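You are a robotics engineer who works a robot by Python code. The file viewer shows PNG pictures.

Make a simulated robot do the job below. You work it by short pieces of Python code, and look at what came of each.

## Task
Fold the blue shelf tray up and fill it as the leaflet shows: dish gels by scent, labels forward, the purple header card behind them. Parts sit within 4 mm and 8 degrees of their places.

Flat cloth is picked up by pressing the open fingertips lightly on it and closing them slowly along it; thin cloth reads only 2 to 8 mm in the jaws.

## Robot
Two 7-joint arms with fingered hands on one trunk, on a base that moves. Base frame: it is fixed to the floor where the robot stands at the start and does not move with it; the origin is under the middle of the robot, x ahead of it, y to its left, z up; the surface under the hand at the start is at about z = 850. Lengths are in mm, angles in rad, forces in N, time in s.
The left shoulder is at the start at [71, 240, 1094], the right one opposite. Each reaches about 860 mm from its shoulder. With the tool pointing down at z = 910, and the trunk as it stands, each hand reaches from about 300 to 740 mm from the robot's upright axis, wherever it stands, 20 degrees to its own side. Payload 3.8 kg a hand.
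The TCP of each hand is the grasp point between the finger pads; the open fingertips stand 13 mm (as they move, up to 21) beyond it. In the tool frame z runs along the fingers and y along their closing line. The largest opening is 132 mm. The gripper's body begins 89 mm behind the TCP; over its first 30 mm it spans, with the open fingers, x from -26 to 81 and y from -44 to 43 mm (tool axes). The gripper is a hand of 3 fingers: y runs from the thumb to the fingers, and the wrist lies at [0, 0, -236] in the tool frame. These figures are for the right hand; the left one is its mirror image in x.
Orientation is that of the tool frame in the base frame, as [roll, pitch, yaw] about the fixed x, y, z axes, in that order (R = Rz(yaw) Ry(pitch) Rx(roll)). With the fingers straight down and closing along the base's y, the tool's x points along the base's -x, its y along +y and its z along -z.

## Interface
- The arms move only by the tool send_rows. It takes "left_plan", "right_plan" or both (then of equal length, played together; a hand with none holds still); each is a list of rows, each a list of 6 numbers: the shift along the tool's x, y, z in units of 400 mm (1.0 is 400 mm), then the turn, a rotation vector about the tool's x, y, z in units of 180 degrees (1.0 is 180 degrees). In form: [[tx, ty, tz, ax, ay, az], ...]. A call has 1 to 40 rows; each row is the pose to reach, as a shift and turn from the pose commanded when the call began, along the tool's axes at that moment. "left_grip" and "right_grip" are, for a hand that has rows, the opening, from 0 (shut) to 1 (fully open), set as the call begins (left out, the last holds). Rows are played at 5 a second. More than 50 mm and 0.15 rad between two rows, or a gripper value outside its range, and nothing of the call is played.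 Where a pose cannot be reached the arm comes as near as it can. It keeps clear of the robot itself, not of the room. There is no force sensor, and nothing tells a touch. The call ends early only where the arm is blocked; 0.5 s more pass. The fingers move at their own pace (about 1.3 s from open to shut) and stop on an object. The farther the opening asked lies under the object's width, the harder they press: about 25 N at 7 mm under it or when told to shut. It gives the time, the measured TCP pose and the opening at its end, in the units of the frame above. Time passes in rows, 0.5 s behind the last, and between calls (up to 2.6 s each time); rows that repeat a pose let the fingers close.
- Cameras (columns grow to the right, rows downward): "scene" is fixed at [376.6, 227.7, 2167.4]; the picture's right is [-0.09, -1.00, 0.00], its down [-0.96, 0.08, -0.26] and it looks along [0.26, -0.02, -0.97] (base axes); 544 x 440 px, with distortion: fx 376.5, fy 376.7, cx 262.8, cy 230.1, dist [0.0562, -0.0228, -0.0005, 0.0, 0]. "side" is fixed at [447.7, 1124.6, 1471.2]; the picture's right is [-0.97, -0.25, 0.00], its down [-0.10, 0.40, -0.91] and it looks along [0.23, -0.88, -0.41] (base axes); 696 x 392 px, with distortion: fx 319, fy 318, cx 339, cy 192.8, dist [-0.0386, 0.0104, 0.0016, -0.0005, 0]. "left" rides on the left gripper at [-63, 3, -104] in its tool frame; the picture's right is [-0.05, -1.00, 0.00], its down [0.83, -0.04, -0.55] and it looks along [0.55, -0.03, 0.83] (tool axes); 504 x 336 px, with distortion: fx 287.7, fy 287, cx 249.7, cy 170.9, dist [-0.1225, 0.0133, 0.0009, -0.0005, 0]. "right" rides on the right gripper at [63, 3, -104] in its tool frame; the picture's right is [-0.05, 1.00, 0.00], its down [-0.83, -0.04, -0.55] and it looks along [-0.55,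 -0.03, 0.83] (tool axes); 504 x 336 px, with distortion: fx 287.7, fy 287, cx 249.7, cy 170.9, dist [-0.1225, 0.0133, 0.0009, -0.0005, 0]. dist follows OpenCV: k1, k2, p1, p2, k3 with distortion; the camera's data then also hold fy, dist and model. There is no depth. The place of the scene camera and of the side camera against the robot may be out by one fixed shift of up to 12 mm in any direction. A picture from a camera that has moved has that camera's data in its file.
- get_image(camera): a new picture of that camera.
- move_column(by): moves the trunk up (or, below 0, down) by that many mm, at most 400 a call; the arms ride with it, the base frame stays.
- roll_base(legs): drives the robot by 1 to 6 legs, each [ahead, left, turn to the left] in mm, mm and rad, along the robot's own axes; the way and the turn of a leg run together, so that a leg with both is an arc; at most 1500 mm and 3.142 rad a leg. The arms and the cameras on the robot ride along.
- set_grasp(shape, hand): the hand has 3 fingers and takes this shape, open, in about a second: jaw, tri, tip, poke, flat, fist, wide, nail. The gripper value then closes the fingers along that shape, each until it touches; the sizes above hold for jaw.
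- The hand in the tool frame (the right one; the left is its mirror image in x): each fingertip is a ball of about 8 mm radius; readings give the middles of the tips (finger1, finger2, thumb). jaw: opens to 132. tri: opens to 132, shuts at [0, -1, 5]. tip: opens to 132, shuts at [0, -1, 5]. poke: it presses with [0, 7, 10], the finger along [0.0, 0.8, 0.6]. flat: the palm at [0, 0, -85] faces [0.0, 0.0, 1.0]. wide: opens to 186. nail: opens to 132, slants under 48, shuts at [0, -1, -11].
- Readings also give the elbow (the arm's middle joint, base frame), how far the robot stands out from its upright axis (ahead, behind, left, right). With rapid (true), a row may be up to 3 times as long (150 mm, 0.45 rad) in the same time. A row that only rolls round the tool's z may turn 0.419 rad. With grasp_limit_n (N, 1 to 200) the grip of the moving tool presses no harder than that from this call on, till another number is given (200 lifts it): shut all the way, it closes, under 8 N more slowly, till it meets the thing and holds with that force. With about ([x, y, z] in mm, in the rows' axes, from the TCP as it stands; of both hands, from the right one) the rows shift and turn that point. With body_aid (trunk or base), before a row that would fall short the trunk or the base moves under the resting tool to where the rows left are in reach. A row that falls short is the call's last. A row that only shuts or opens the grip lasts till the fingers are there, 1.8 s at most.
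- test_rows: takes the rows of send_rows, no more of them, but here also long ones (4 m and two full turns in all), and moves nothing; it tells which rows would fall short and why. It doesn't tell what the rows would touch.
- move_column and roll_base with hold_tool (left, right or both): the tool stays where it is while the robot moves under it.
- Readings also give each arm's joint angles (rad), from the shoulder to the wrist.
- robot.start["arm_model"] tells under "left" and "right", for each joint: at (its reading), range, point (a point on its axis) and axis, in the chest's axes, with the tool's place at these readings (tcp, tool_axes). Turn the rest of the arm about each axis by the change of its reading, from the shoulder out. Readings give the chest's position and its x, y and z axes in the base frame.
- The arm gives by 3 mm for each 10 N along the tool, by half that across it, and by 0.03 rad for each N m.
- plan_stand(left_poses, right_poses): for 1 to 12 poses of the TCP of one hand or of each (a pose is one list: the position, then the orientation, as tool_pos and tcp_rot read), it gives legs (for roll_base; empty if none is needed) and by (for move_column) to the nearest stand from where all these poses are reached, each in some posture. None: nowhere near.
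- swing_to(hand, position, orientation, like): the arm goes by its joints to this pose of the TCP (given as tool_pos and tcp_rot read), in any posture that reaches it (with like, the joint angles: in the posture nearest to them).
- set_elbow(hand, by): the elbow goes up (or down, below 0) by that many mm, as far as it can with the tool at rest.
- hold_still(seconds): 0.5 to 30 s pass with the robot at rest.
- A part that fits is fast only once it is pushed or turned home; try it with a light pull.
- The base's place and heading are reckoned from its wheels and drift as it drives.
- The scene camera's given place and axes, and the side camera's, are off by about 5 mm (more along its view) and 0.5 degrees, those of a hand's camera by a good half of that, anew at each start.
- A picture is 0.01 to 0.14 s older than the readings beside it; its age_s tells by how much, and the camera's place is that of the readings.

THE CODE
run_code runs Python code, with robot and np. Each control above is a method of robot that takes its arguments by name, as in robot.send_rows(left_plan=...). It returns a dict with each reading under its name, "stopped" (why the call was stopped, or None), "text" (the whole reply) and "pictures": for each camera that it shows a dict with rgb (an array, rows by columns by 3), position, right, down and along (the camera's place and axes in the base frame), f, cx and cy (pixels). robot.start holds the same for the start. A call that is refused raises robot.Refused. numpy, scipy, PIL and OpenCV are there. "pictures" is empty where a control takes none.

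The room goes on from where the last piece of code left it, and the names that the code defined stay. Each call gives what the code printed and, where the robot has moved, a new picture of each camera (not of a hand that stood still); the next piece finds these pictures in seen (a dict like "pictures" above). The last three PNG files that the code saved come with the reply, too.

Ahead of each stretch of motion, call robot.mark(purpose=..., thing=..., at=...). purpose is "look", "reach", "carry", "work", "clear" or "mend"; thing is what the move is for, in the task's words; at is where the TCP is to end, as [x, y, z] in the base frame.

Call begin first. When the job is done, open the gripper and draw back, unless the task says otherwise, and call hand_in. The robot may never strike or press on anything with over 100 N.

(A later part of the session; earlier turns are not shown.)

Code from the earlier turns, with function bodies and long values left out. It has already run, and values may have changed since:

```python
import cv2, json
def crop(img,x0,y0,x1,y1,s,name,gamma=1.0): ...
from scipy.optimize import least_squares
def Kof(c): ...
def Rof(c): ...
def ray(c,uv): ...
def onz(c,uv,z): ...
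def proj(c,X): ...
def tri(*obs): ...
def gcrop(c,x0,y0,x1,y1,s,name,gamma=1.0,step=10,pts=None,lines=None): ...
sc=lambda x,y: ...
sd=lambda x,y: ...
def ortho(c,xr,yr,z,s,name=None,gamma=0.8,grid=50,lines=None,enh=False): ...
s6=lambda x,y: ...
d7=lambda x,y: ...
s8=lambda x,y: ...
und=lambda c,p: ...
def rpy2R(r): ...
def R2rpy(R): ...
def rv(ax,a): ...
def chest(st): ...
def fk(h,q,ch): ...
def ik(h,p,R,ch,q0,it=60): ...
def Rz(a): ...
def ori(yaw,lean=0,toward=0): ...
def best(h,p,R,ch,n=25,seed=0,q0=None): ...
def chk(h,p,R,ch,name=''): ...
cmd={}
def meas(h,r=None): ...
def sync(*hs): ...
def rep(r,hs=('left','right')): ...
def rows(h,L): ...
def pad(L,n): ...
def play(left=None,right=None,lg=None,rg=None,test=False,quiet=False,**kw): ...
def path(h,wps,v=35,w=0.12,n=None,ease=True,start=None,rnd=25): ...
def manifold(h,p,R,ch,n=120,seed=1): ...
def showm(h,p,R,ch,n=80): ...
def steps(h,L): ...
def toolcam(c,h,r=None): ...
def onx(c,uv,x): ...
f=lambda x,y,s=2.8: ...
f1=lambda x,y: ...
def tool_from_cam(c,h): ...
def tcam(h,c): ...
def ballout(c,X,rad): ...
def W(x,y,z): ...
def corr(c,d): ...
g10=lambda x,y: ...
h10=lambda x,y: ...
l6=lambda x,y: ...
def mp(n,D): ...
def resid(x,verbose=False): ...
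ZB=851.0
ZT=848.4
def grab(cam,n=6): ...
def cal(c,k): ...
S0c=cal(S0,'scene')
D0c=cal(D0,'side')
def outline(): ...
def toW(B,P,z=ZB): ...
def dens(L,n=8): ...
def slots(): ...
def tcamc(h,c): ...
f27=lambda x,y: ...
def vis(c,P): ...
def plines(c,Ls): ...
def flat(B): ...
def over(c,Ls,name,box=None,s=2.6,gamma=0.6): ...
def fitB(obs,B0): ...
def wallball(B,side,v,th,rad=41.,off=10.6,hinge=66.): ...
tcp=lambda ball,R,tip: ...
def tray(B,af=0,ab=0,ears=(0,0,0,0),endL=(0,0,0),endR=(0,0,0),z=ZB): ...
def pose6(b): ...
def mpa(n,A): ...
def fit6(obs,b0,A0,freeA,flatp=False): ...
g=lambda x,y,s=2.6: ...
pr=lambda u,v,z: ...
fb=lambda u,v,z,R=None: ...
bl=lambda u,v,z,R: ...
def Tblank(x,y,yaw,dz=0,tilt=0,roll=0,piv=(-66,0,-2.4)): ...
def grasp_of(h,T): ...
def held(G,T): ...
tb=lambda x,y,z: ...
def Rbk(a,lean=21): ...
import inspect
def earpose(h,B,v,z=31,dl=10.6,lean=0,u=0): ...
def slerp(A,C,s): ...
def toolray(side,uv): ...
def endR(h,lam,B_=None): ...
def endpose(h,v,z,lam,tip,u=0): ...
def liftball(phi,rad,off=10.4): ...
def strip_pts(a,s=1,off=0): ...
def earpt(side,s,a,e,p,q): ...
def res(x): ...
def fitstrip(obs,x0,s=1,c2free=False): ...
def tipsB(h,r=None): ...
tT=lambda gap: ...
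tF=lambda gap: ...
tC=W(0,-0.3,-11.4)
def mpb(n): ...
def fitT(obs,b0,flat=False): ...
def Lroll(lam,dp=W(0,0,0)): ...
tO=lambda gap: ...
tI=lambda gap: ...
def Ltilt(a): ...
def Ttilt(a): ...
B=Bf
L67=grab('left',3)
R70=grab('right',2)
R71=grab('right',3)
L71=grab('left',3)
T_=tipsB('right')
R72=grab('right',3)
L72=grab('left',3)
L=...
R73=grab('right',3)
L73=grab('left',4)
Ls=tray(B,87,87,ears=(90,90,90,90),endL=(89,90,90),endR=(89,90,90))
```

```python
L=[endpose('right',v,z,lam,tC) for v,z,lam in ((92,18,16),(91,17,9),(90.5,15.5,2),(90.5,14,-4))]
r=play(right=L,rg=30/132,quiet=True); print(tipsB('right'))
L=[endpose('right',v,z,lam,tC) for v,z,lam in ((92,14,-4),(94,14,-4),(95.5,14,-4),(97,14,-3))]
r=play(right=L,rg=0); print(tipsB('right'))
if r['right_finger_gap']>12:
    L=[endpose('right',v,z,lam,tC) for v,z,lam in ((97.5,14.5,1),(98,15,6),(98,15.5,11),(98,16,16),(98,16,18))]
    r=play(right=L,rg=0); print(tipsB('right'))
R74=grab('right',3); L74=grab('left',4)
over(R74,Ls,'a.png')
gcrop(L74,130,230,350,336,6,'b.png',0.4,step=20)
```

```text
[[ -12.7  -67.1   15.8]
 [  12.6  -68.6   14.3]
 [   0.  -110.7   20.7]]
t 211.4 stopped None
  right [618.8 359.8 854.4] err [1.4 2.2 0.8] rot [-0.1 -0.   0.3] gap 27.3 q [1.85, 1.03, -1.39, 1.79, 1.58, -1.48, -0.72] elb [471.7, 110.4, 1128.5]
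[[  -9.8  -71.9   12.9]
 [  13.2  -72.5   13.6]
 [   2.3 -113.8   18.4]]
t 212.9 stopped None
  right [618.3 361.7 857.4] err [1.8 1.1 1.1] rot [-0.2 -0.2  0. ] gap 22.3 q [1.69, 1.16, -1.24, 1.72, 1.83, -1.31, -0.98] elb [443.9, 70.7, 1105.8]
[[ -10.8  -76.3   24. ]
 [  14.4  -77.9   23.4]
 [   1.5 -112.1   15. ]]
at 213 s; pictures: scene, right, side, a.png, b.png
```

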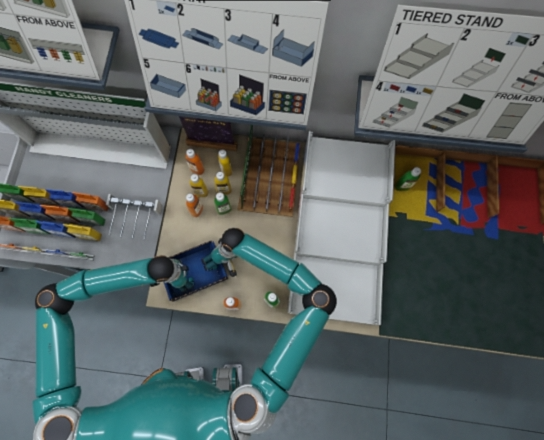

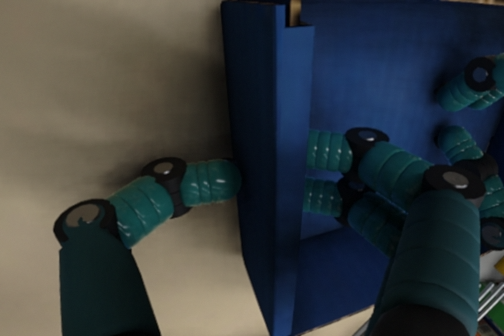

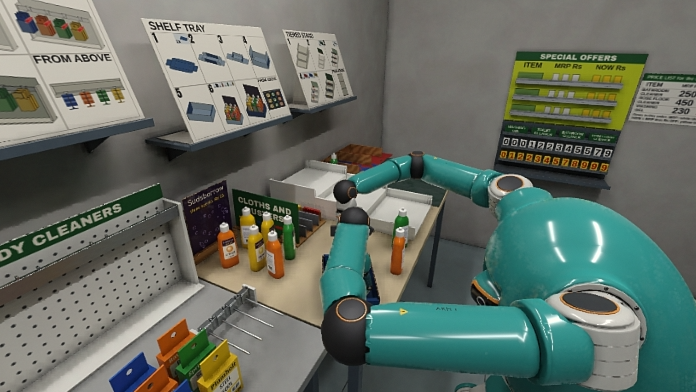

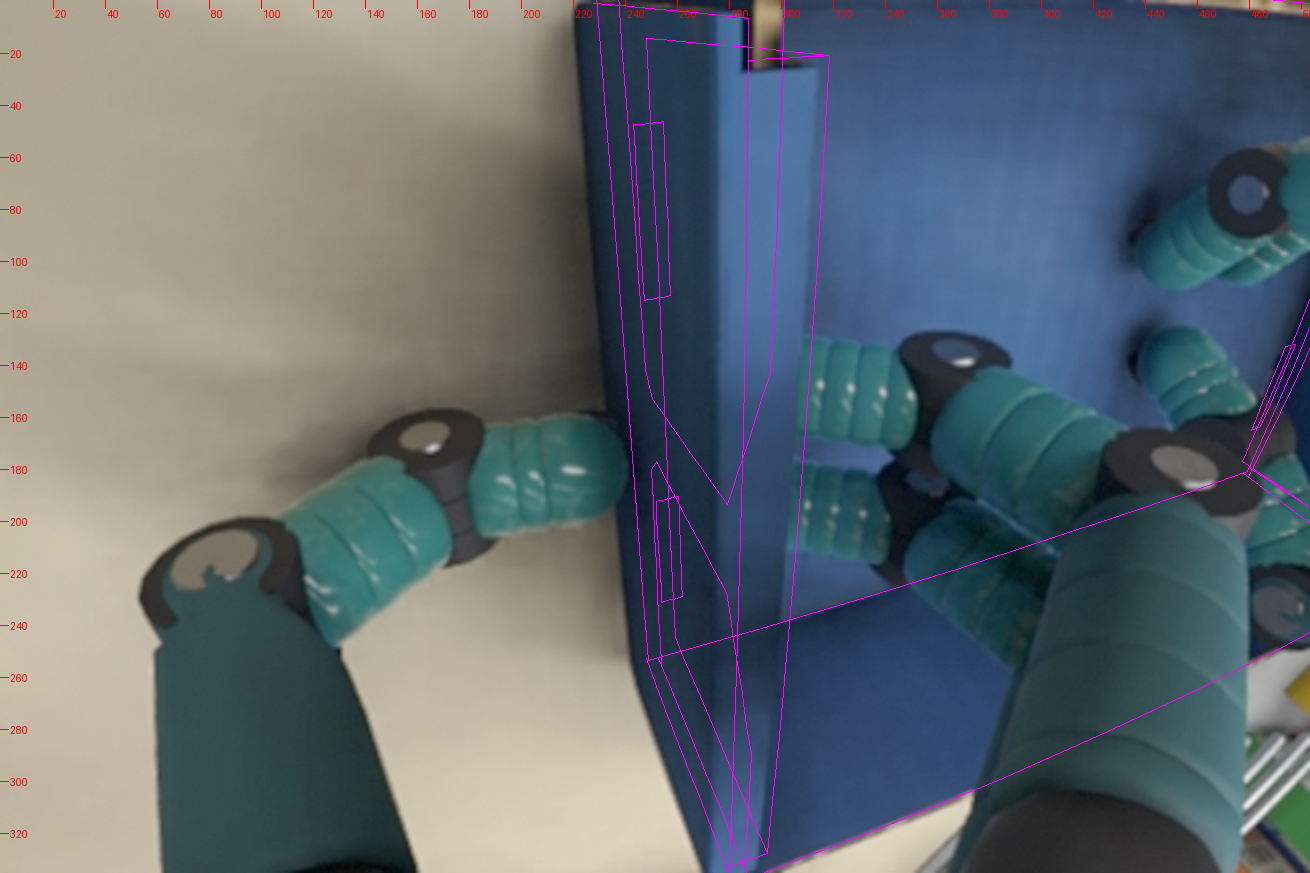

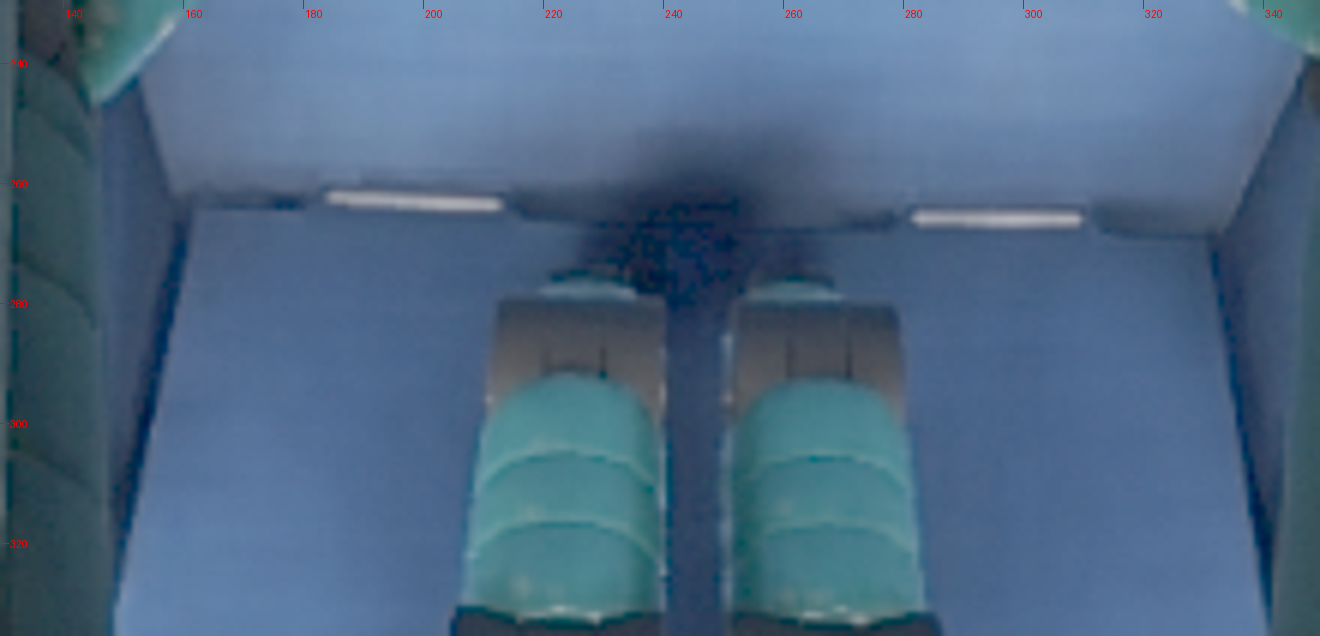

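```python
L=[endpose('right',v,z,lam,tC) for v,z,lam in ((98,16,18),(98,16,18),(98,16.5,19),(98,17,22),(98,17.5,25),(97.5,17.5,26))]
r=play(right=L,rg=0,grasp_limit_n=200); print(tipsB('right'))
R75=grab('right',3); L75=grab('left',4)
over(R75,Ls,'a.png')
gcrop(L75,130,230,350,336,6,'b.png',0.4,step=20)
```

```text
t 214.7 stopped None
  right [617.9 361.1 857.3] err [ 2.  -1.4 -1.1] rot [-0.3 -0.1 -0.3] gap 10.4 q [1.62, 1.19, -1.18, 1.67, 1.94, -1.27, -1.09] elb [435.2, 54.6, 1096.4]
[[ -10.4  -86.8   22.4]
 [  13.7  -86.6   21.7]
 [   2.  -110.    14.8]]
at 215 s; pictures: scene, right, side, a.png, b.png
```

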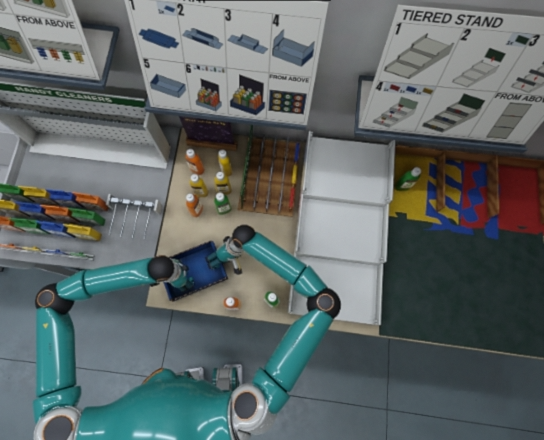

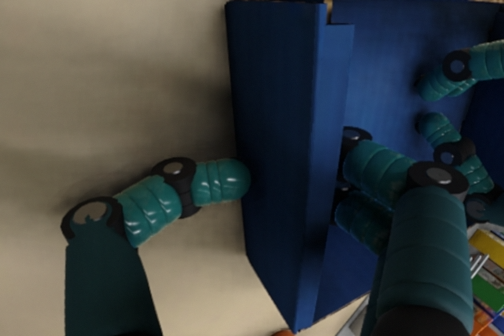

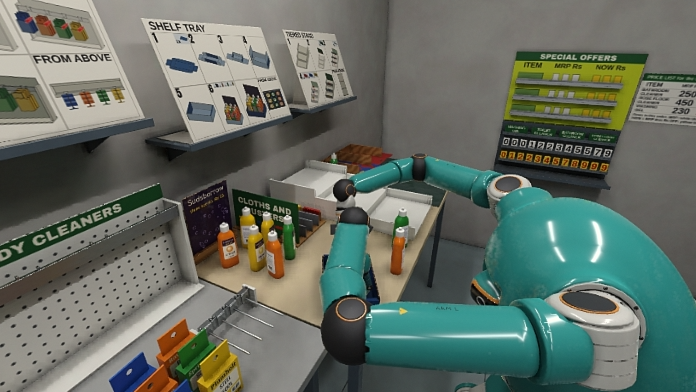

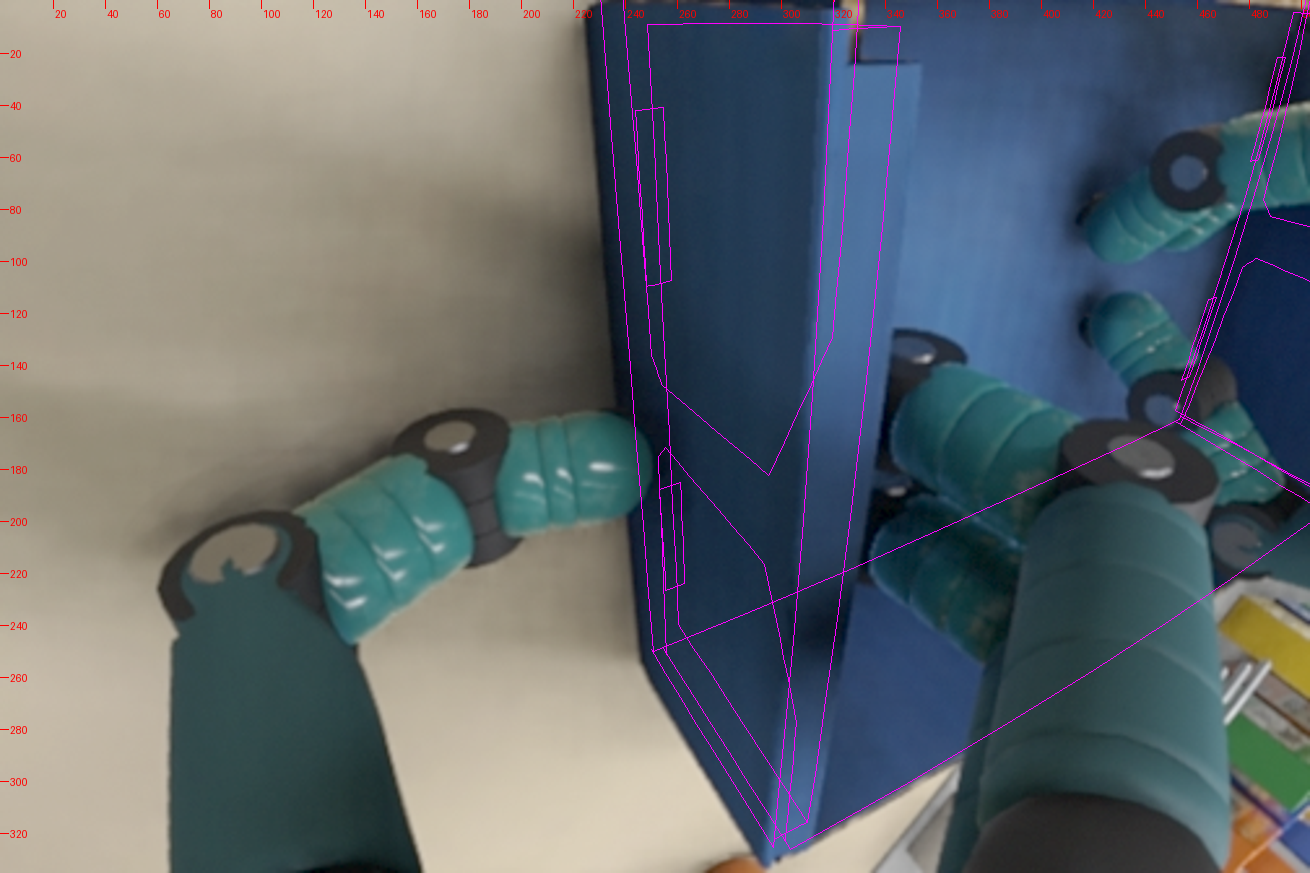

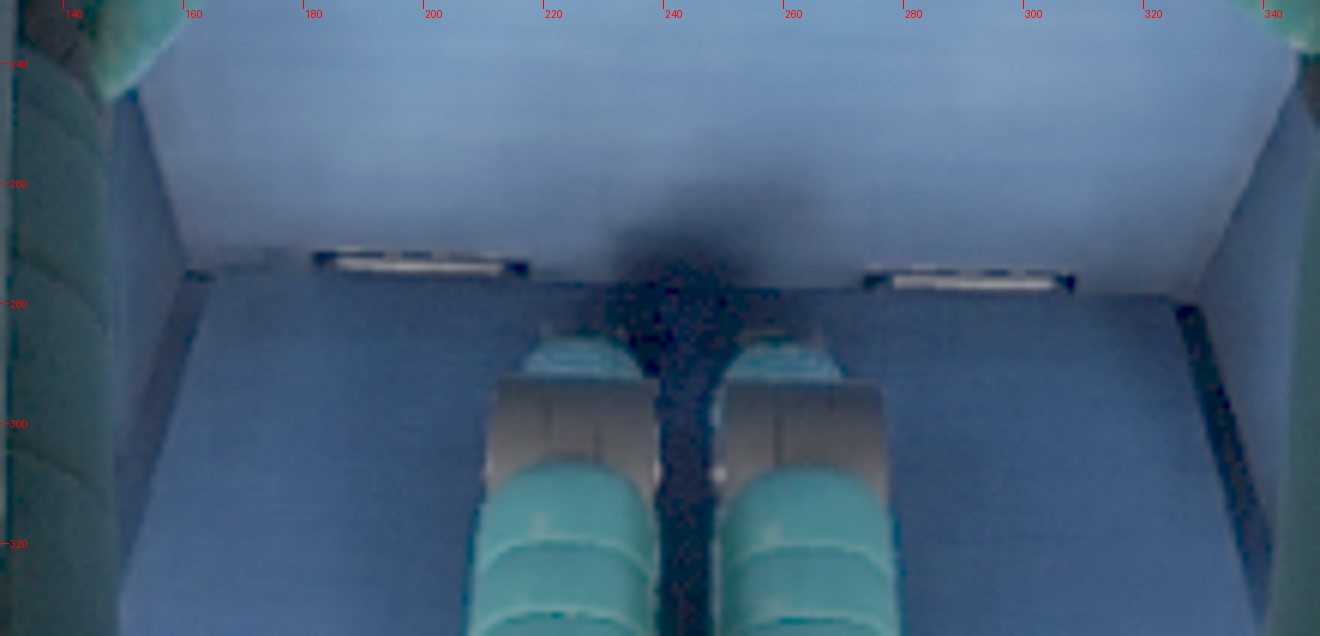

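```python
S75=grab('scene',8); D75=grab('side',8)
gcrop(S75,135,0,335,125,7,'a.png',0.9,step=0)
gcrop(D75,140,15,300,135,8,'b.png',0.9,step=0)
ortho(S0c,(350,1150),(50,700),ZB,1.4,'c.png')
```

```text
at 215 s; pictures: a.png, b.png, c.png
```

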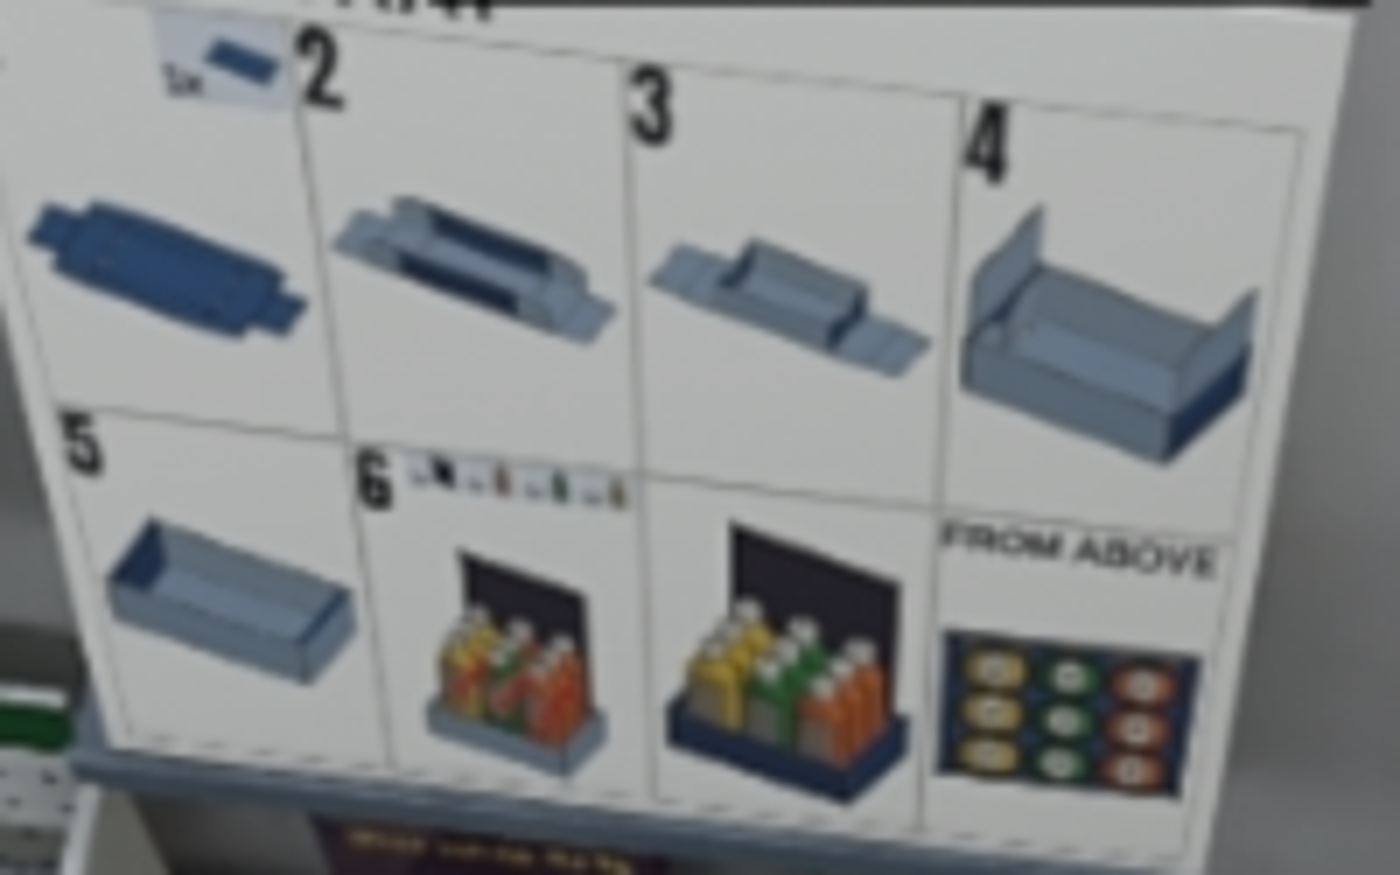

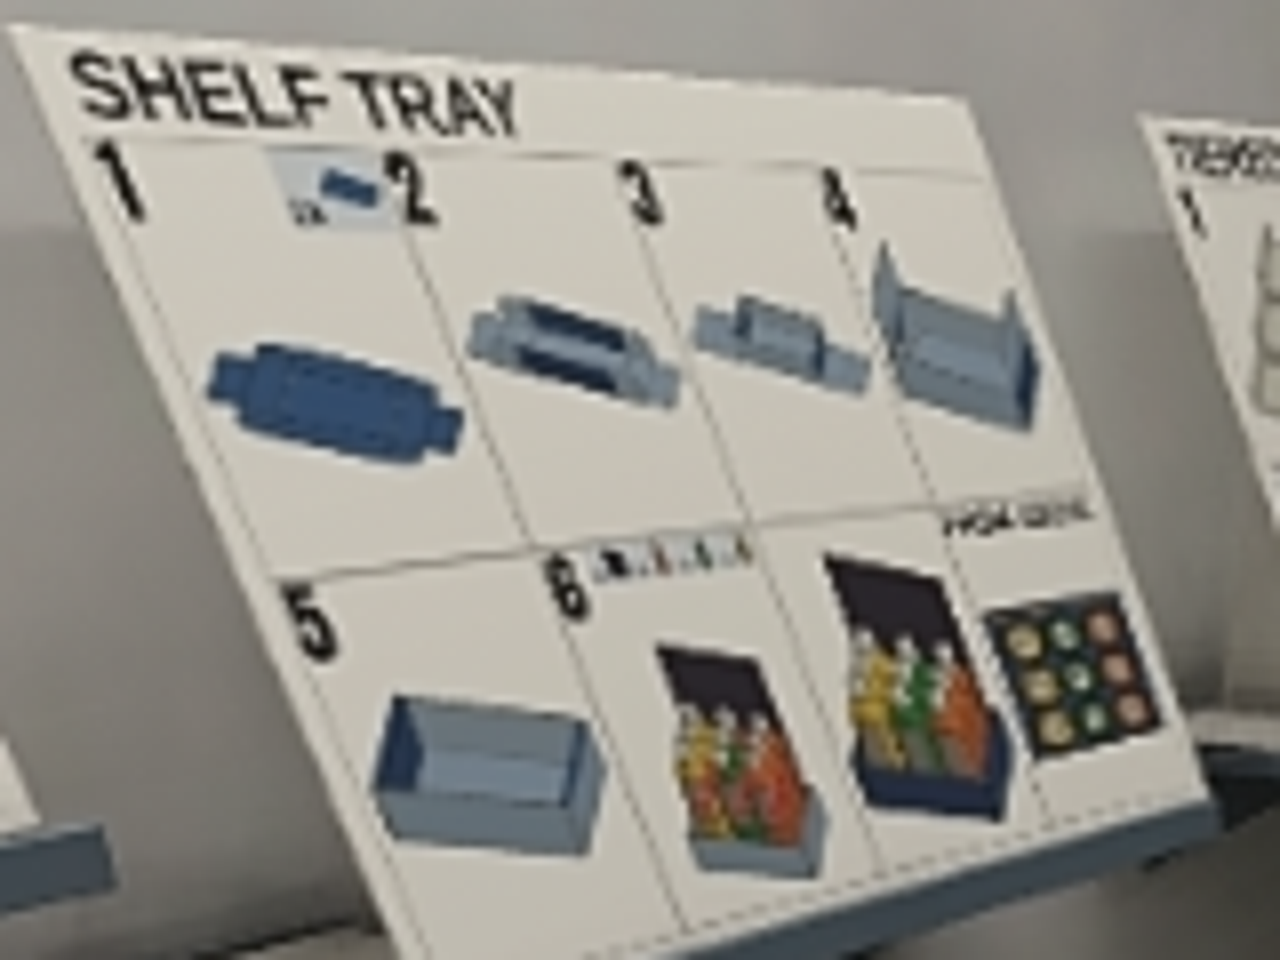

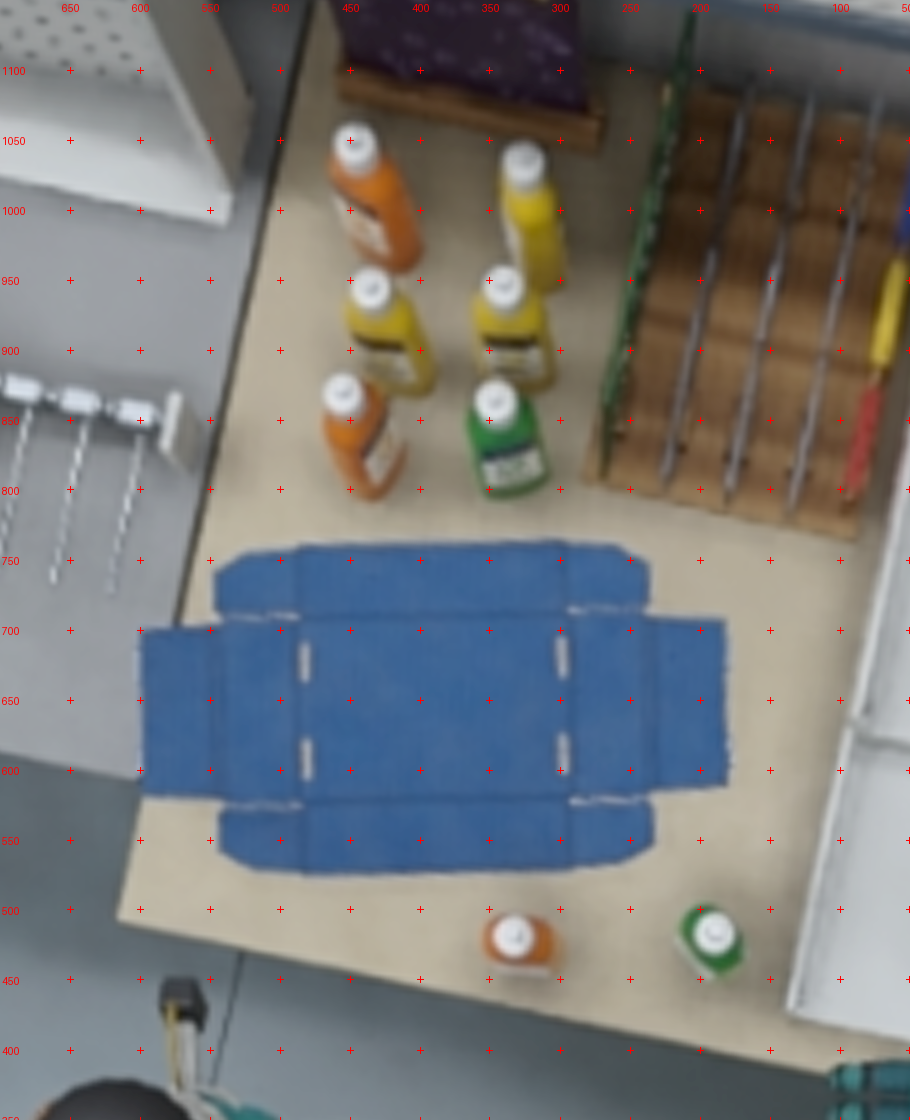

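```python
gcrop(D75,170,165,310,290,9,'a.png',0.6,step=10)
gcrop(S75,170,110,260,225,10,'b.png',0.6,step=10)
```

```text
at 215 s; pictures: a.png, b.png
```

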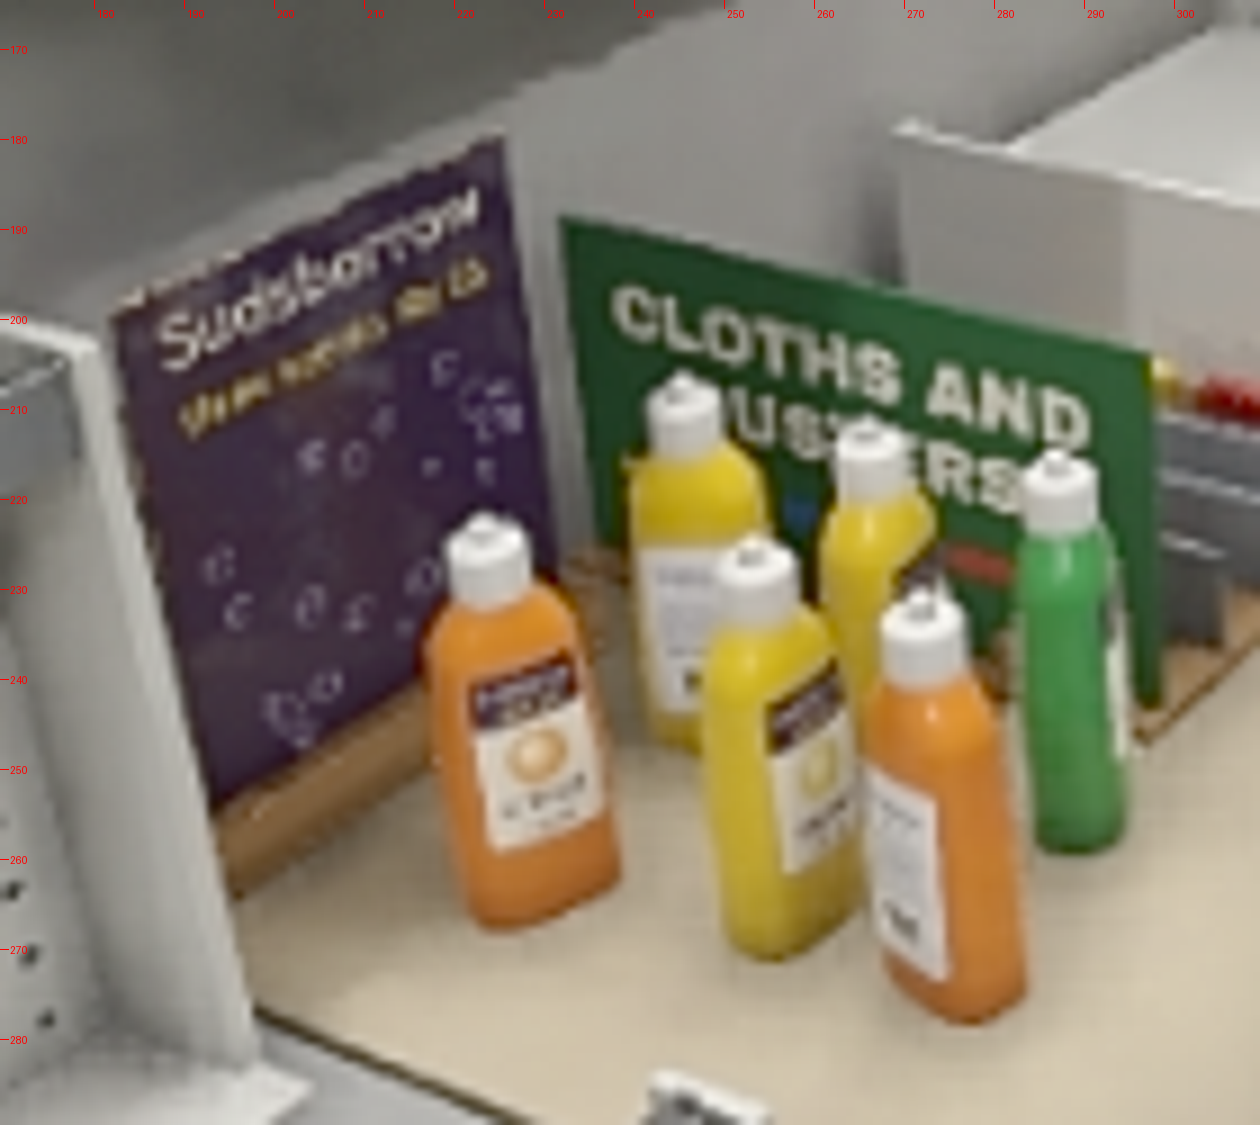

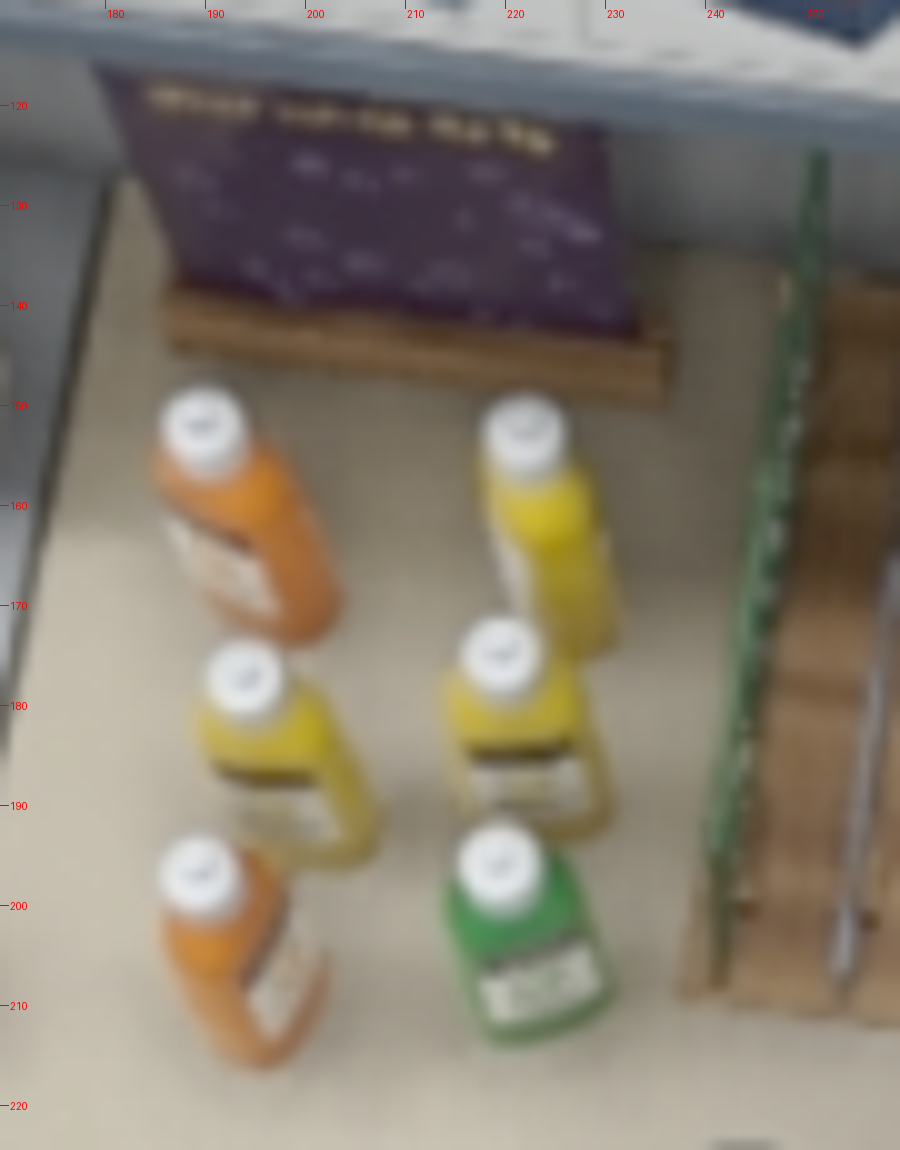

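```python
gs=lambda x,y:(170+(x+.5)/9-.5,165+(y+.5)/9-.5); gt=lambda x,y:(170+(x+.5)/10-.5,110+(y+.5)/10-.5)
def cardpt(x,s,z):  # s=+1 left, -1 right ; z height above table
    return W(x[0],x[1],ZT)+Rz(x[2])@W(z*np.tan(np.radians(x[5])),s*x[3]/2,z)
def linedist(c,P,Q,uv):
    a=proj(c,P); b=proj(c,Q); d=(b-a)/np.linalg.norm(b-a); e=np.array(uv)-a; return d[0]*e[1]-d[1]*e[0]
def res(x):
    H,zh=x[4],x[6]
    e=list(proj(D75,cardpt(x,1,H))-gs(109,318))+list(proj(D75,cardpt(x,-1,H))-gs(503,137))
    e+=list(proj(S75,cardpt(x,1,zh))-gt(178,283))+list(proj(S75,cardpt(x,-1,zh))-gt(638,338))
    e+=[linedist(D75,cardpt(x,-1,0),cardpt(x,-1,H),gs(557,560)),linedist(S75,cardpt(x,1,0),cardpt(x,1,H),gt(92,65)),linedist(S75,cardpt(x,-1,0),cardpt(x,-1,H),gt(607,128))]
    e+=[linedist(D75,cardpt(x,1,zh),cardpt(x,-1,zh),gs(215,818)),linedist(D75,cardpt(x,1,zh),cardpt(x,-1,zh),gs(420,680))]
    return np.array(e)
s=least_squares(res,[1060,360,-11,175,215,0,20]); print(np.round(s.x,1),np.round(s.fun,2)); CARD=s.x
print(cardpt(CARD,1,CARD[4]),cardpt(CARD,-1,CARD[4]))
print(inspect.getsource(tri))
for n,a,b in (('O_back',(203,422),(487,520)),('Y_back',(525,430),(683,378)),('Y_l',(246,676),(755,542)),('Y_r',(500,652),(867,425)),('O_mid',(200,870),(922,595)),('G_mid',(500,861),(1058,457))):
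    print(n,tri([S75,D75],[gt(*a),gs(*b)]) if tri.__code__.co_argcount==2 else tri([(S75,gt(*a)),(D75,gs(*b))]))
```

```text
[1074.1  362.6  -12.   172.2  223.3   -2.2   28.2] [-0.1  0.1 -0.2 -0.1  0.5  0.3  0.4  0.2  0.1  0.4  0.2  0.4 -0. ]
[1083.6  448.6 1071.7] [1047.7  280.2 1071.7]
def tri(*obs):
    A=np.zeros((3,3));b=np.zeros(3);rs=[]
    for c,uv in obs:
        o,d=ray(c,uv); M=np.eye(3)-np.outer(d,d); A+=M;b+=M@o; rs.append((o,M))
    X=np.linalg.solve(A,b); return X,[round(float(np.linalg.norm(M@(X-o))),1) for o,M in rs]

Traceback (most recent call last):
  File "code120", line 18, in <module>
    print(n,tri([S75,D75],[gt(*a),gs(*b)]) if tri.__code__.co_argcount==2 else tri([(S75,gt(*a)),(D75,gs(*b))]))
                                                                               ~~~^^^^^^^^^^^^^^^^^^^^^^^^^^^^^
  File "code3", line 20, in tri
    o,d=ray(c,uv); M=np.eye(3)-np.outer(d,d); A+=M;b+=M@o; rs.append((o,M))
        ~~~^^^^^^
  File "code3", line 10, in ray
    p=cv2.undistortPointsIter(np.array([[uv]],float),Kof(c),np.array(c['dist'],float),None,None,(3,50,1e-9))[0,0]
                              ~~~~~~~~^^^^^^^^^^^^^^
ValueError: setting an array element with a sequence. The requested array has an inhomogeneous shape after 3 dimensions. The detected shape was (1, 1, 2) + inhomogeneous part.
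at 215 s; pictures: none, as the robot has not moved
```

```python
for n,a,b in (('O_back',(203,422),(487,520)),('Y_back',(525,430),(683,378)),('Y_l',(246,676),(755,542)),('Y_r',(500,652),(867,425)),('O_mid',(200,870),(922,595)),('G_mid',(500,861),(1058,457))):
    print(n,tri((S75,gt(*a)),(D75,gs(*b))))
def gridxz(y,xs,zs): return [np.array([[x,y,zs[0]],[x,y,zs[-1]]],float) for x in xs]+[np.array([[xs[0],y,z],[xs[-1],y,z]],float) for z in zs]
over(D0c,gridxz(0,[0,100,200,300],[0,200,400,600,848,1000,1200]),'a.png',box=(400,130,620,392),s=5,gamma=0.8)
over(D75,gridxz(508,[112,212,312,412],[400,600,848,1000,1200]),'b.png',box=(380,130,696,392),s=4,gamma=0.8)
print(robot.start['text'][:1500])
```

```text
O_back (array([973.8, 422.6, 998.8]), [1.3, 1.3])
Y_back (array([961.7, 315.8, 999.8]), [1.5, 1.5])
Y_l (array([882.2, 412.4, 998. ]), [1.3, 1.3])
Y_r (array([883.6, 328.9, 997.8]), [1.2, 1.2])
O_mid (array([815.6, 429.9, 998.5]), [1.0, 1.0])
G_mid (array([810.7, 333.2, 997.4]), [0.8, 0.8])
time_s: 0.0
left_tool_pos: [345.0, 452.1, 1163.1]
left_tcp_rot: [-3.141, -0.001, 3.14]
left_finger_gap: 131.7
left_shape: jaw
left_fingertips: [[-12.3, 74.4, 4.6], [12.4, 74.0, 5.0], [-0.2, -74.8, 4.4]]
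left_joint angles: [0.981, 2.126, -0.042, 1.662, -0.972, 2.011, -1.223]
left_elbow: [91.2, 518.3, 1259.8]
right_tool_pos: [369.6, 46.6, 1072.1]
right_tcp_rot: [3.14, -0.001, 3.139]
right_finger_gap: 132.1
right_shape: jaw
right_fingertips: [[11.4, 73.5, 4.7], [-12.1, 73.8, 4.9], [0.0, -74.9, 3.8]]
right_joint angles: [2.136, 0.52, -0.88, 1.73, 1.845, -1.974, 0.202]
right_elbow: [394.5, -223.0, 1183.6]
trunk travel left (down, up): [-400.0, 82.0]
robot x, y, heading: [2.8, 0.5, -0.0]
stands out: [458.0, 280.0, 592.0, 307.0]
chest position: [32.9, -0.5, 1100.9]
chest axes: [[0.9148, 0.0, -0.4039], [0.0, 1.0, 0.0], [0.4039, 0.0, 0.9148]]
at 215 s; pictures: a.png, b.png
```

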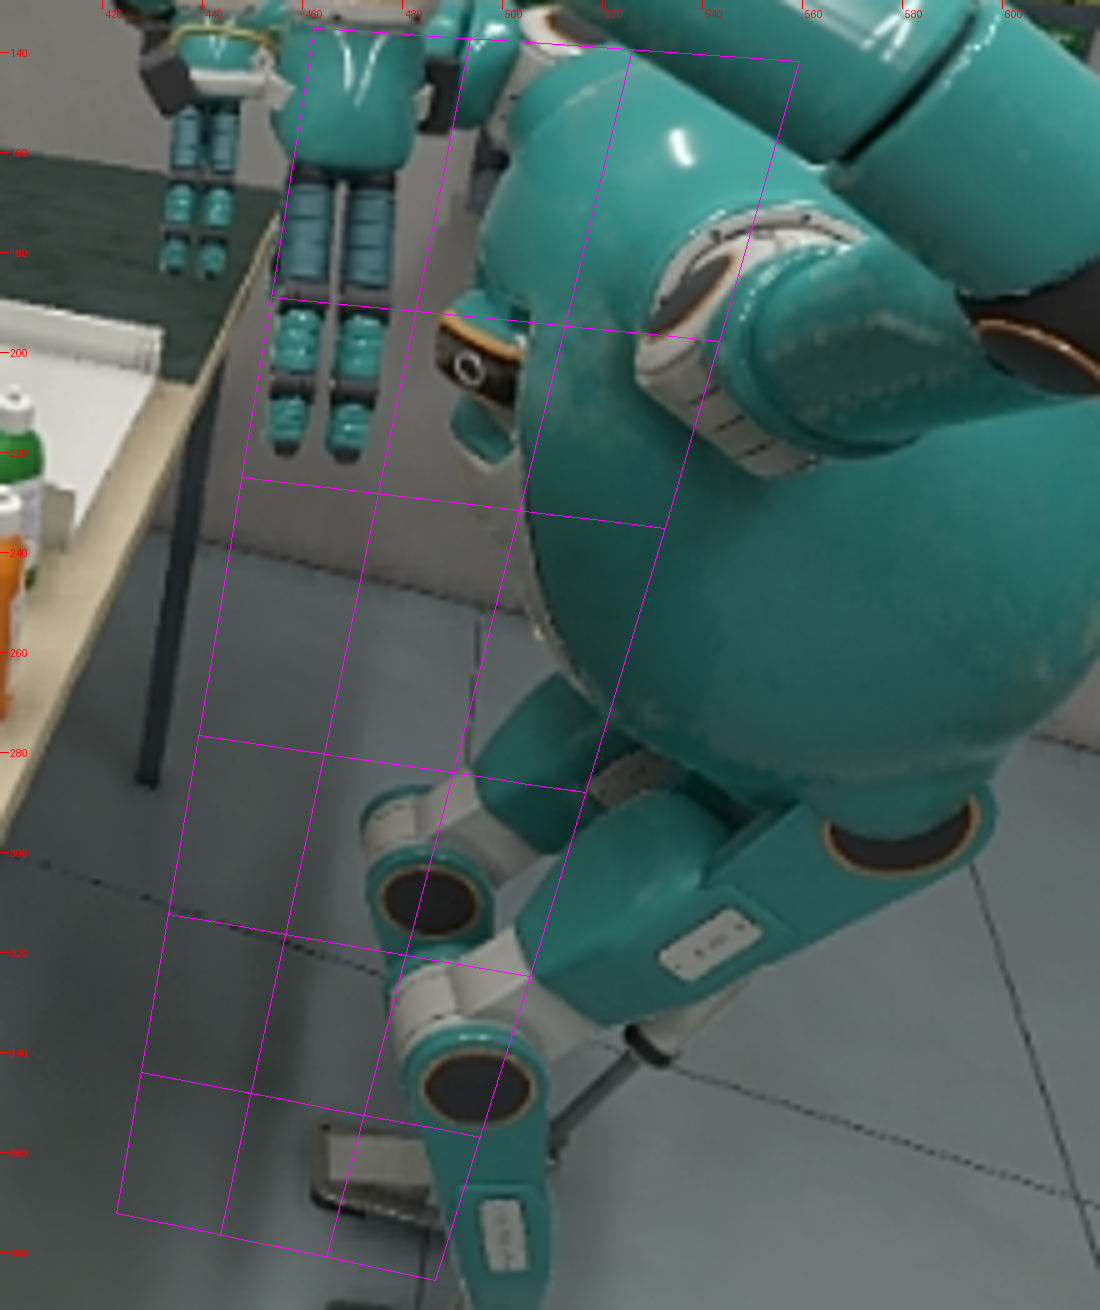

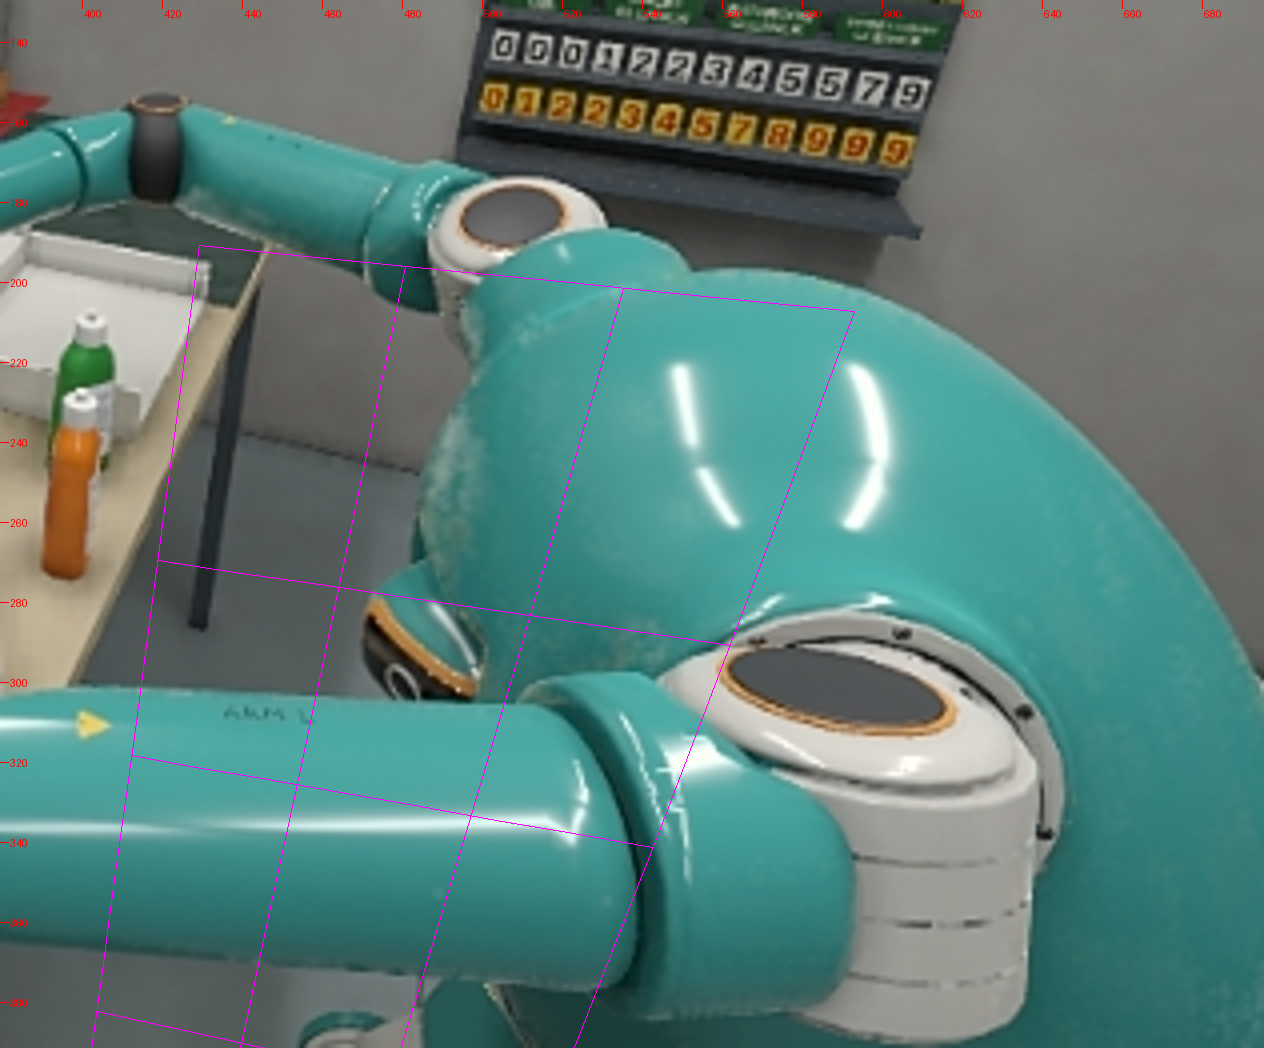

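```python
Sx=grab('scene',24); Dx=grab('side',24)
from scipy.ndimage import gaussian_filter
def sm(d,w=0.6): return 1/(1+np.exp(np.clip(d/w,-30,30)))
def render(p,Hm,box,ss=4):
    x0,y0,x1,y1=box; xs=x0-.5+(np.arange((x1-x0)*ss)+.5)/ss; ys=y0-.5+(np.arange((y1-y0)*ss)+.5)/ss
    X,Y=np.meshgrid(xs,ys); Q=np.stack([X,Y,np.ones_like(X)],-1)@Hm.T; a=Q[...,0]/Q[...,2]; b=Q[...,1]/Q[...,2]   # a right (mm), b back (mm)
    cx,cy,px,py,bw,bd,cr,sig,bx,by=p[:10]
    M=[np.ones_like(a)]
    tray_=sm(np.maximum(abs(a)-100.9,abs(b)-68.4)); inner=sm(np.maximum(abs(a)-89.5,abs(b)-66))
    bod=[0,0,0]; cap=0; noz=0
    for i in range(3):
        for j in range(3):
            da=a-cx-(i-1)*px; db=b-cy-(j-1)*py; rr=np.hypot(da,db)
            se=((abs(da-bx)/(bw/2))**3+(abs(db-by)/(bd/2))**3)**(1/3)
            c_=sm(rr-cr); n_=sm(rr-4); bod[i]=bod[i]+sm((se-1)*20)*(1-c_); cap=cap+c_*(1-n_); noz=noz+n_
    occ=sum(bod)+cap+noz
    M=[1-tray_,tray_*(1-inner),inner*(1-occ)]+bod+[cap,noz]
    return np.stack([gaussian_filter(m,sig*ss,mode='nearest').reshape(y1-y0,ss,x1-x0,ss).mean((1,3)) for m in M],-1)
def fitleaf(c,corn,box,margin=1.6):
    img=c['rgb'][box[1]:box[3],box[0]:box[2]].astype(float); dst=np.float32([[-100.9,68.4],[100.9,68.4],[100.9,-68.4],[-100.9,-68.4]])
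    def Hof(q):
        A=[];b=[]
        for (x,y),(X,Y) in zip(q.reshape(4,2),dst): A+=[[x,y,1,0,0,0,-X*x,-X*y],[0,0,0,x,y,1,-Y*x,-Y*y]]; b+=[X,Y]
        return np.r_[np.linalg.solve(np.array(A,float),np.array(b,float)),1].reshape(3,3)
    X,Y=np.meshgrid(np.arange(box[0],box[2]),np.arange(box[1],box[3])); poly=np.float32(corn).reshape(-1,1,2)
    mask=np.array([[cv2.pointPolygonTest(poly,(float(x),float(y)),True)>-margin for x in X[0]] for y in Y[:,0]])
    def res(x,full=False):
        M=render(x[8:],Hof(x[:8]),box); A=M[mask]; co=np.linalg.lstsq(A,img[mask],rcond=None)[0]
        if full: return M@co,co
        return (A@co-img[mask]).ravel()
    s=least_squares(res,np.r_[np.ravel(corn),0,-3,57.5,40.5,52,35,12.5,0.7,0,0],x_scale=np.r_[[.2]*8,[1]*7,.1,1,1])
    cov=np.linalg.inv(s.jac.T@s.jac)*(s.fun**2).mean()
    print('cx,cy,px,py,bw,bd,cr,sig,bx,by',np.round(s.x[8:],2).tolist(),'sd',np.round(np.sqrt(np.diag(cov))[8:],2).tolist(),'rms',np.sqrt((s.fun**2).mean()).round(1))
    m,co=res(s.x,True); return np.hstack([img,np.clip(m,0,255),np.clip(128+3*(img-m)*mask[...,None],0,255)]).astype(np.uint8)
ga=lambda x,y:(135+(x+.5)/7-.5,(y+.5)/7-.5); gb=lambda x,y:(140+(x+.5)/8-.5,15+(y+.5)/8-.5)
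a=fitleaf(Sx,[ga(945,630),ga(1202,657),ga(1180,797),ga(937,773)],(264,85,311,118)); crop(a,0,0,a.shape[1],a.shape[0],9,'a.png')
a=fitleaf(Dx,[gb(982,612),gb(1118,590),gb(1163,725),gb(1037,760)],(258,84,290,114),1.2); crop(a,0,0,a.shape[1],a.shape[0],12,'b.png')
```

```text
cx,cy,px,py,bw,bd,cr,sig,bx,by [0.24, -3.65, 58.62, 40.83, 43.82, 29.49, 12.71, 0.54, 1.5, 0.47] sd [0.12, 0.1, 0.08, 0.07, 0.33, 0.26, 0.13, 0.01, 0.14, 0.14] rms 6.5
cx,cy,px,py,bw,bd,cr,sig,bx,by [0.67, -4.11, 57.82, 39.75, 38.98, 26.7, 11.01, 0.14, 0.7, 0.12] sd [0.35, 0.26, 0.22, 0.14, 0.87, 0.43, 0.38, 0.02, 0.45, 0.31] rms 12.5
at 215 s; pictures: a.png, b.png
```

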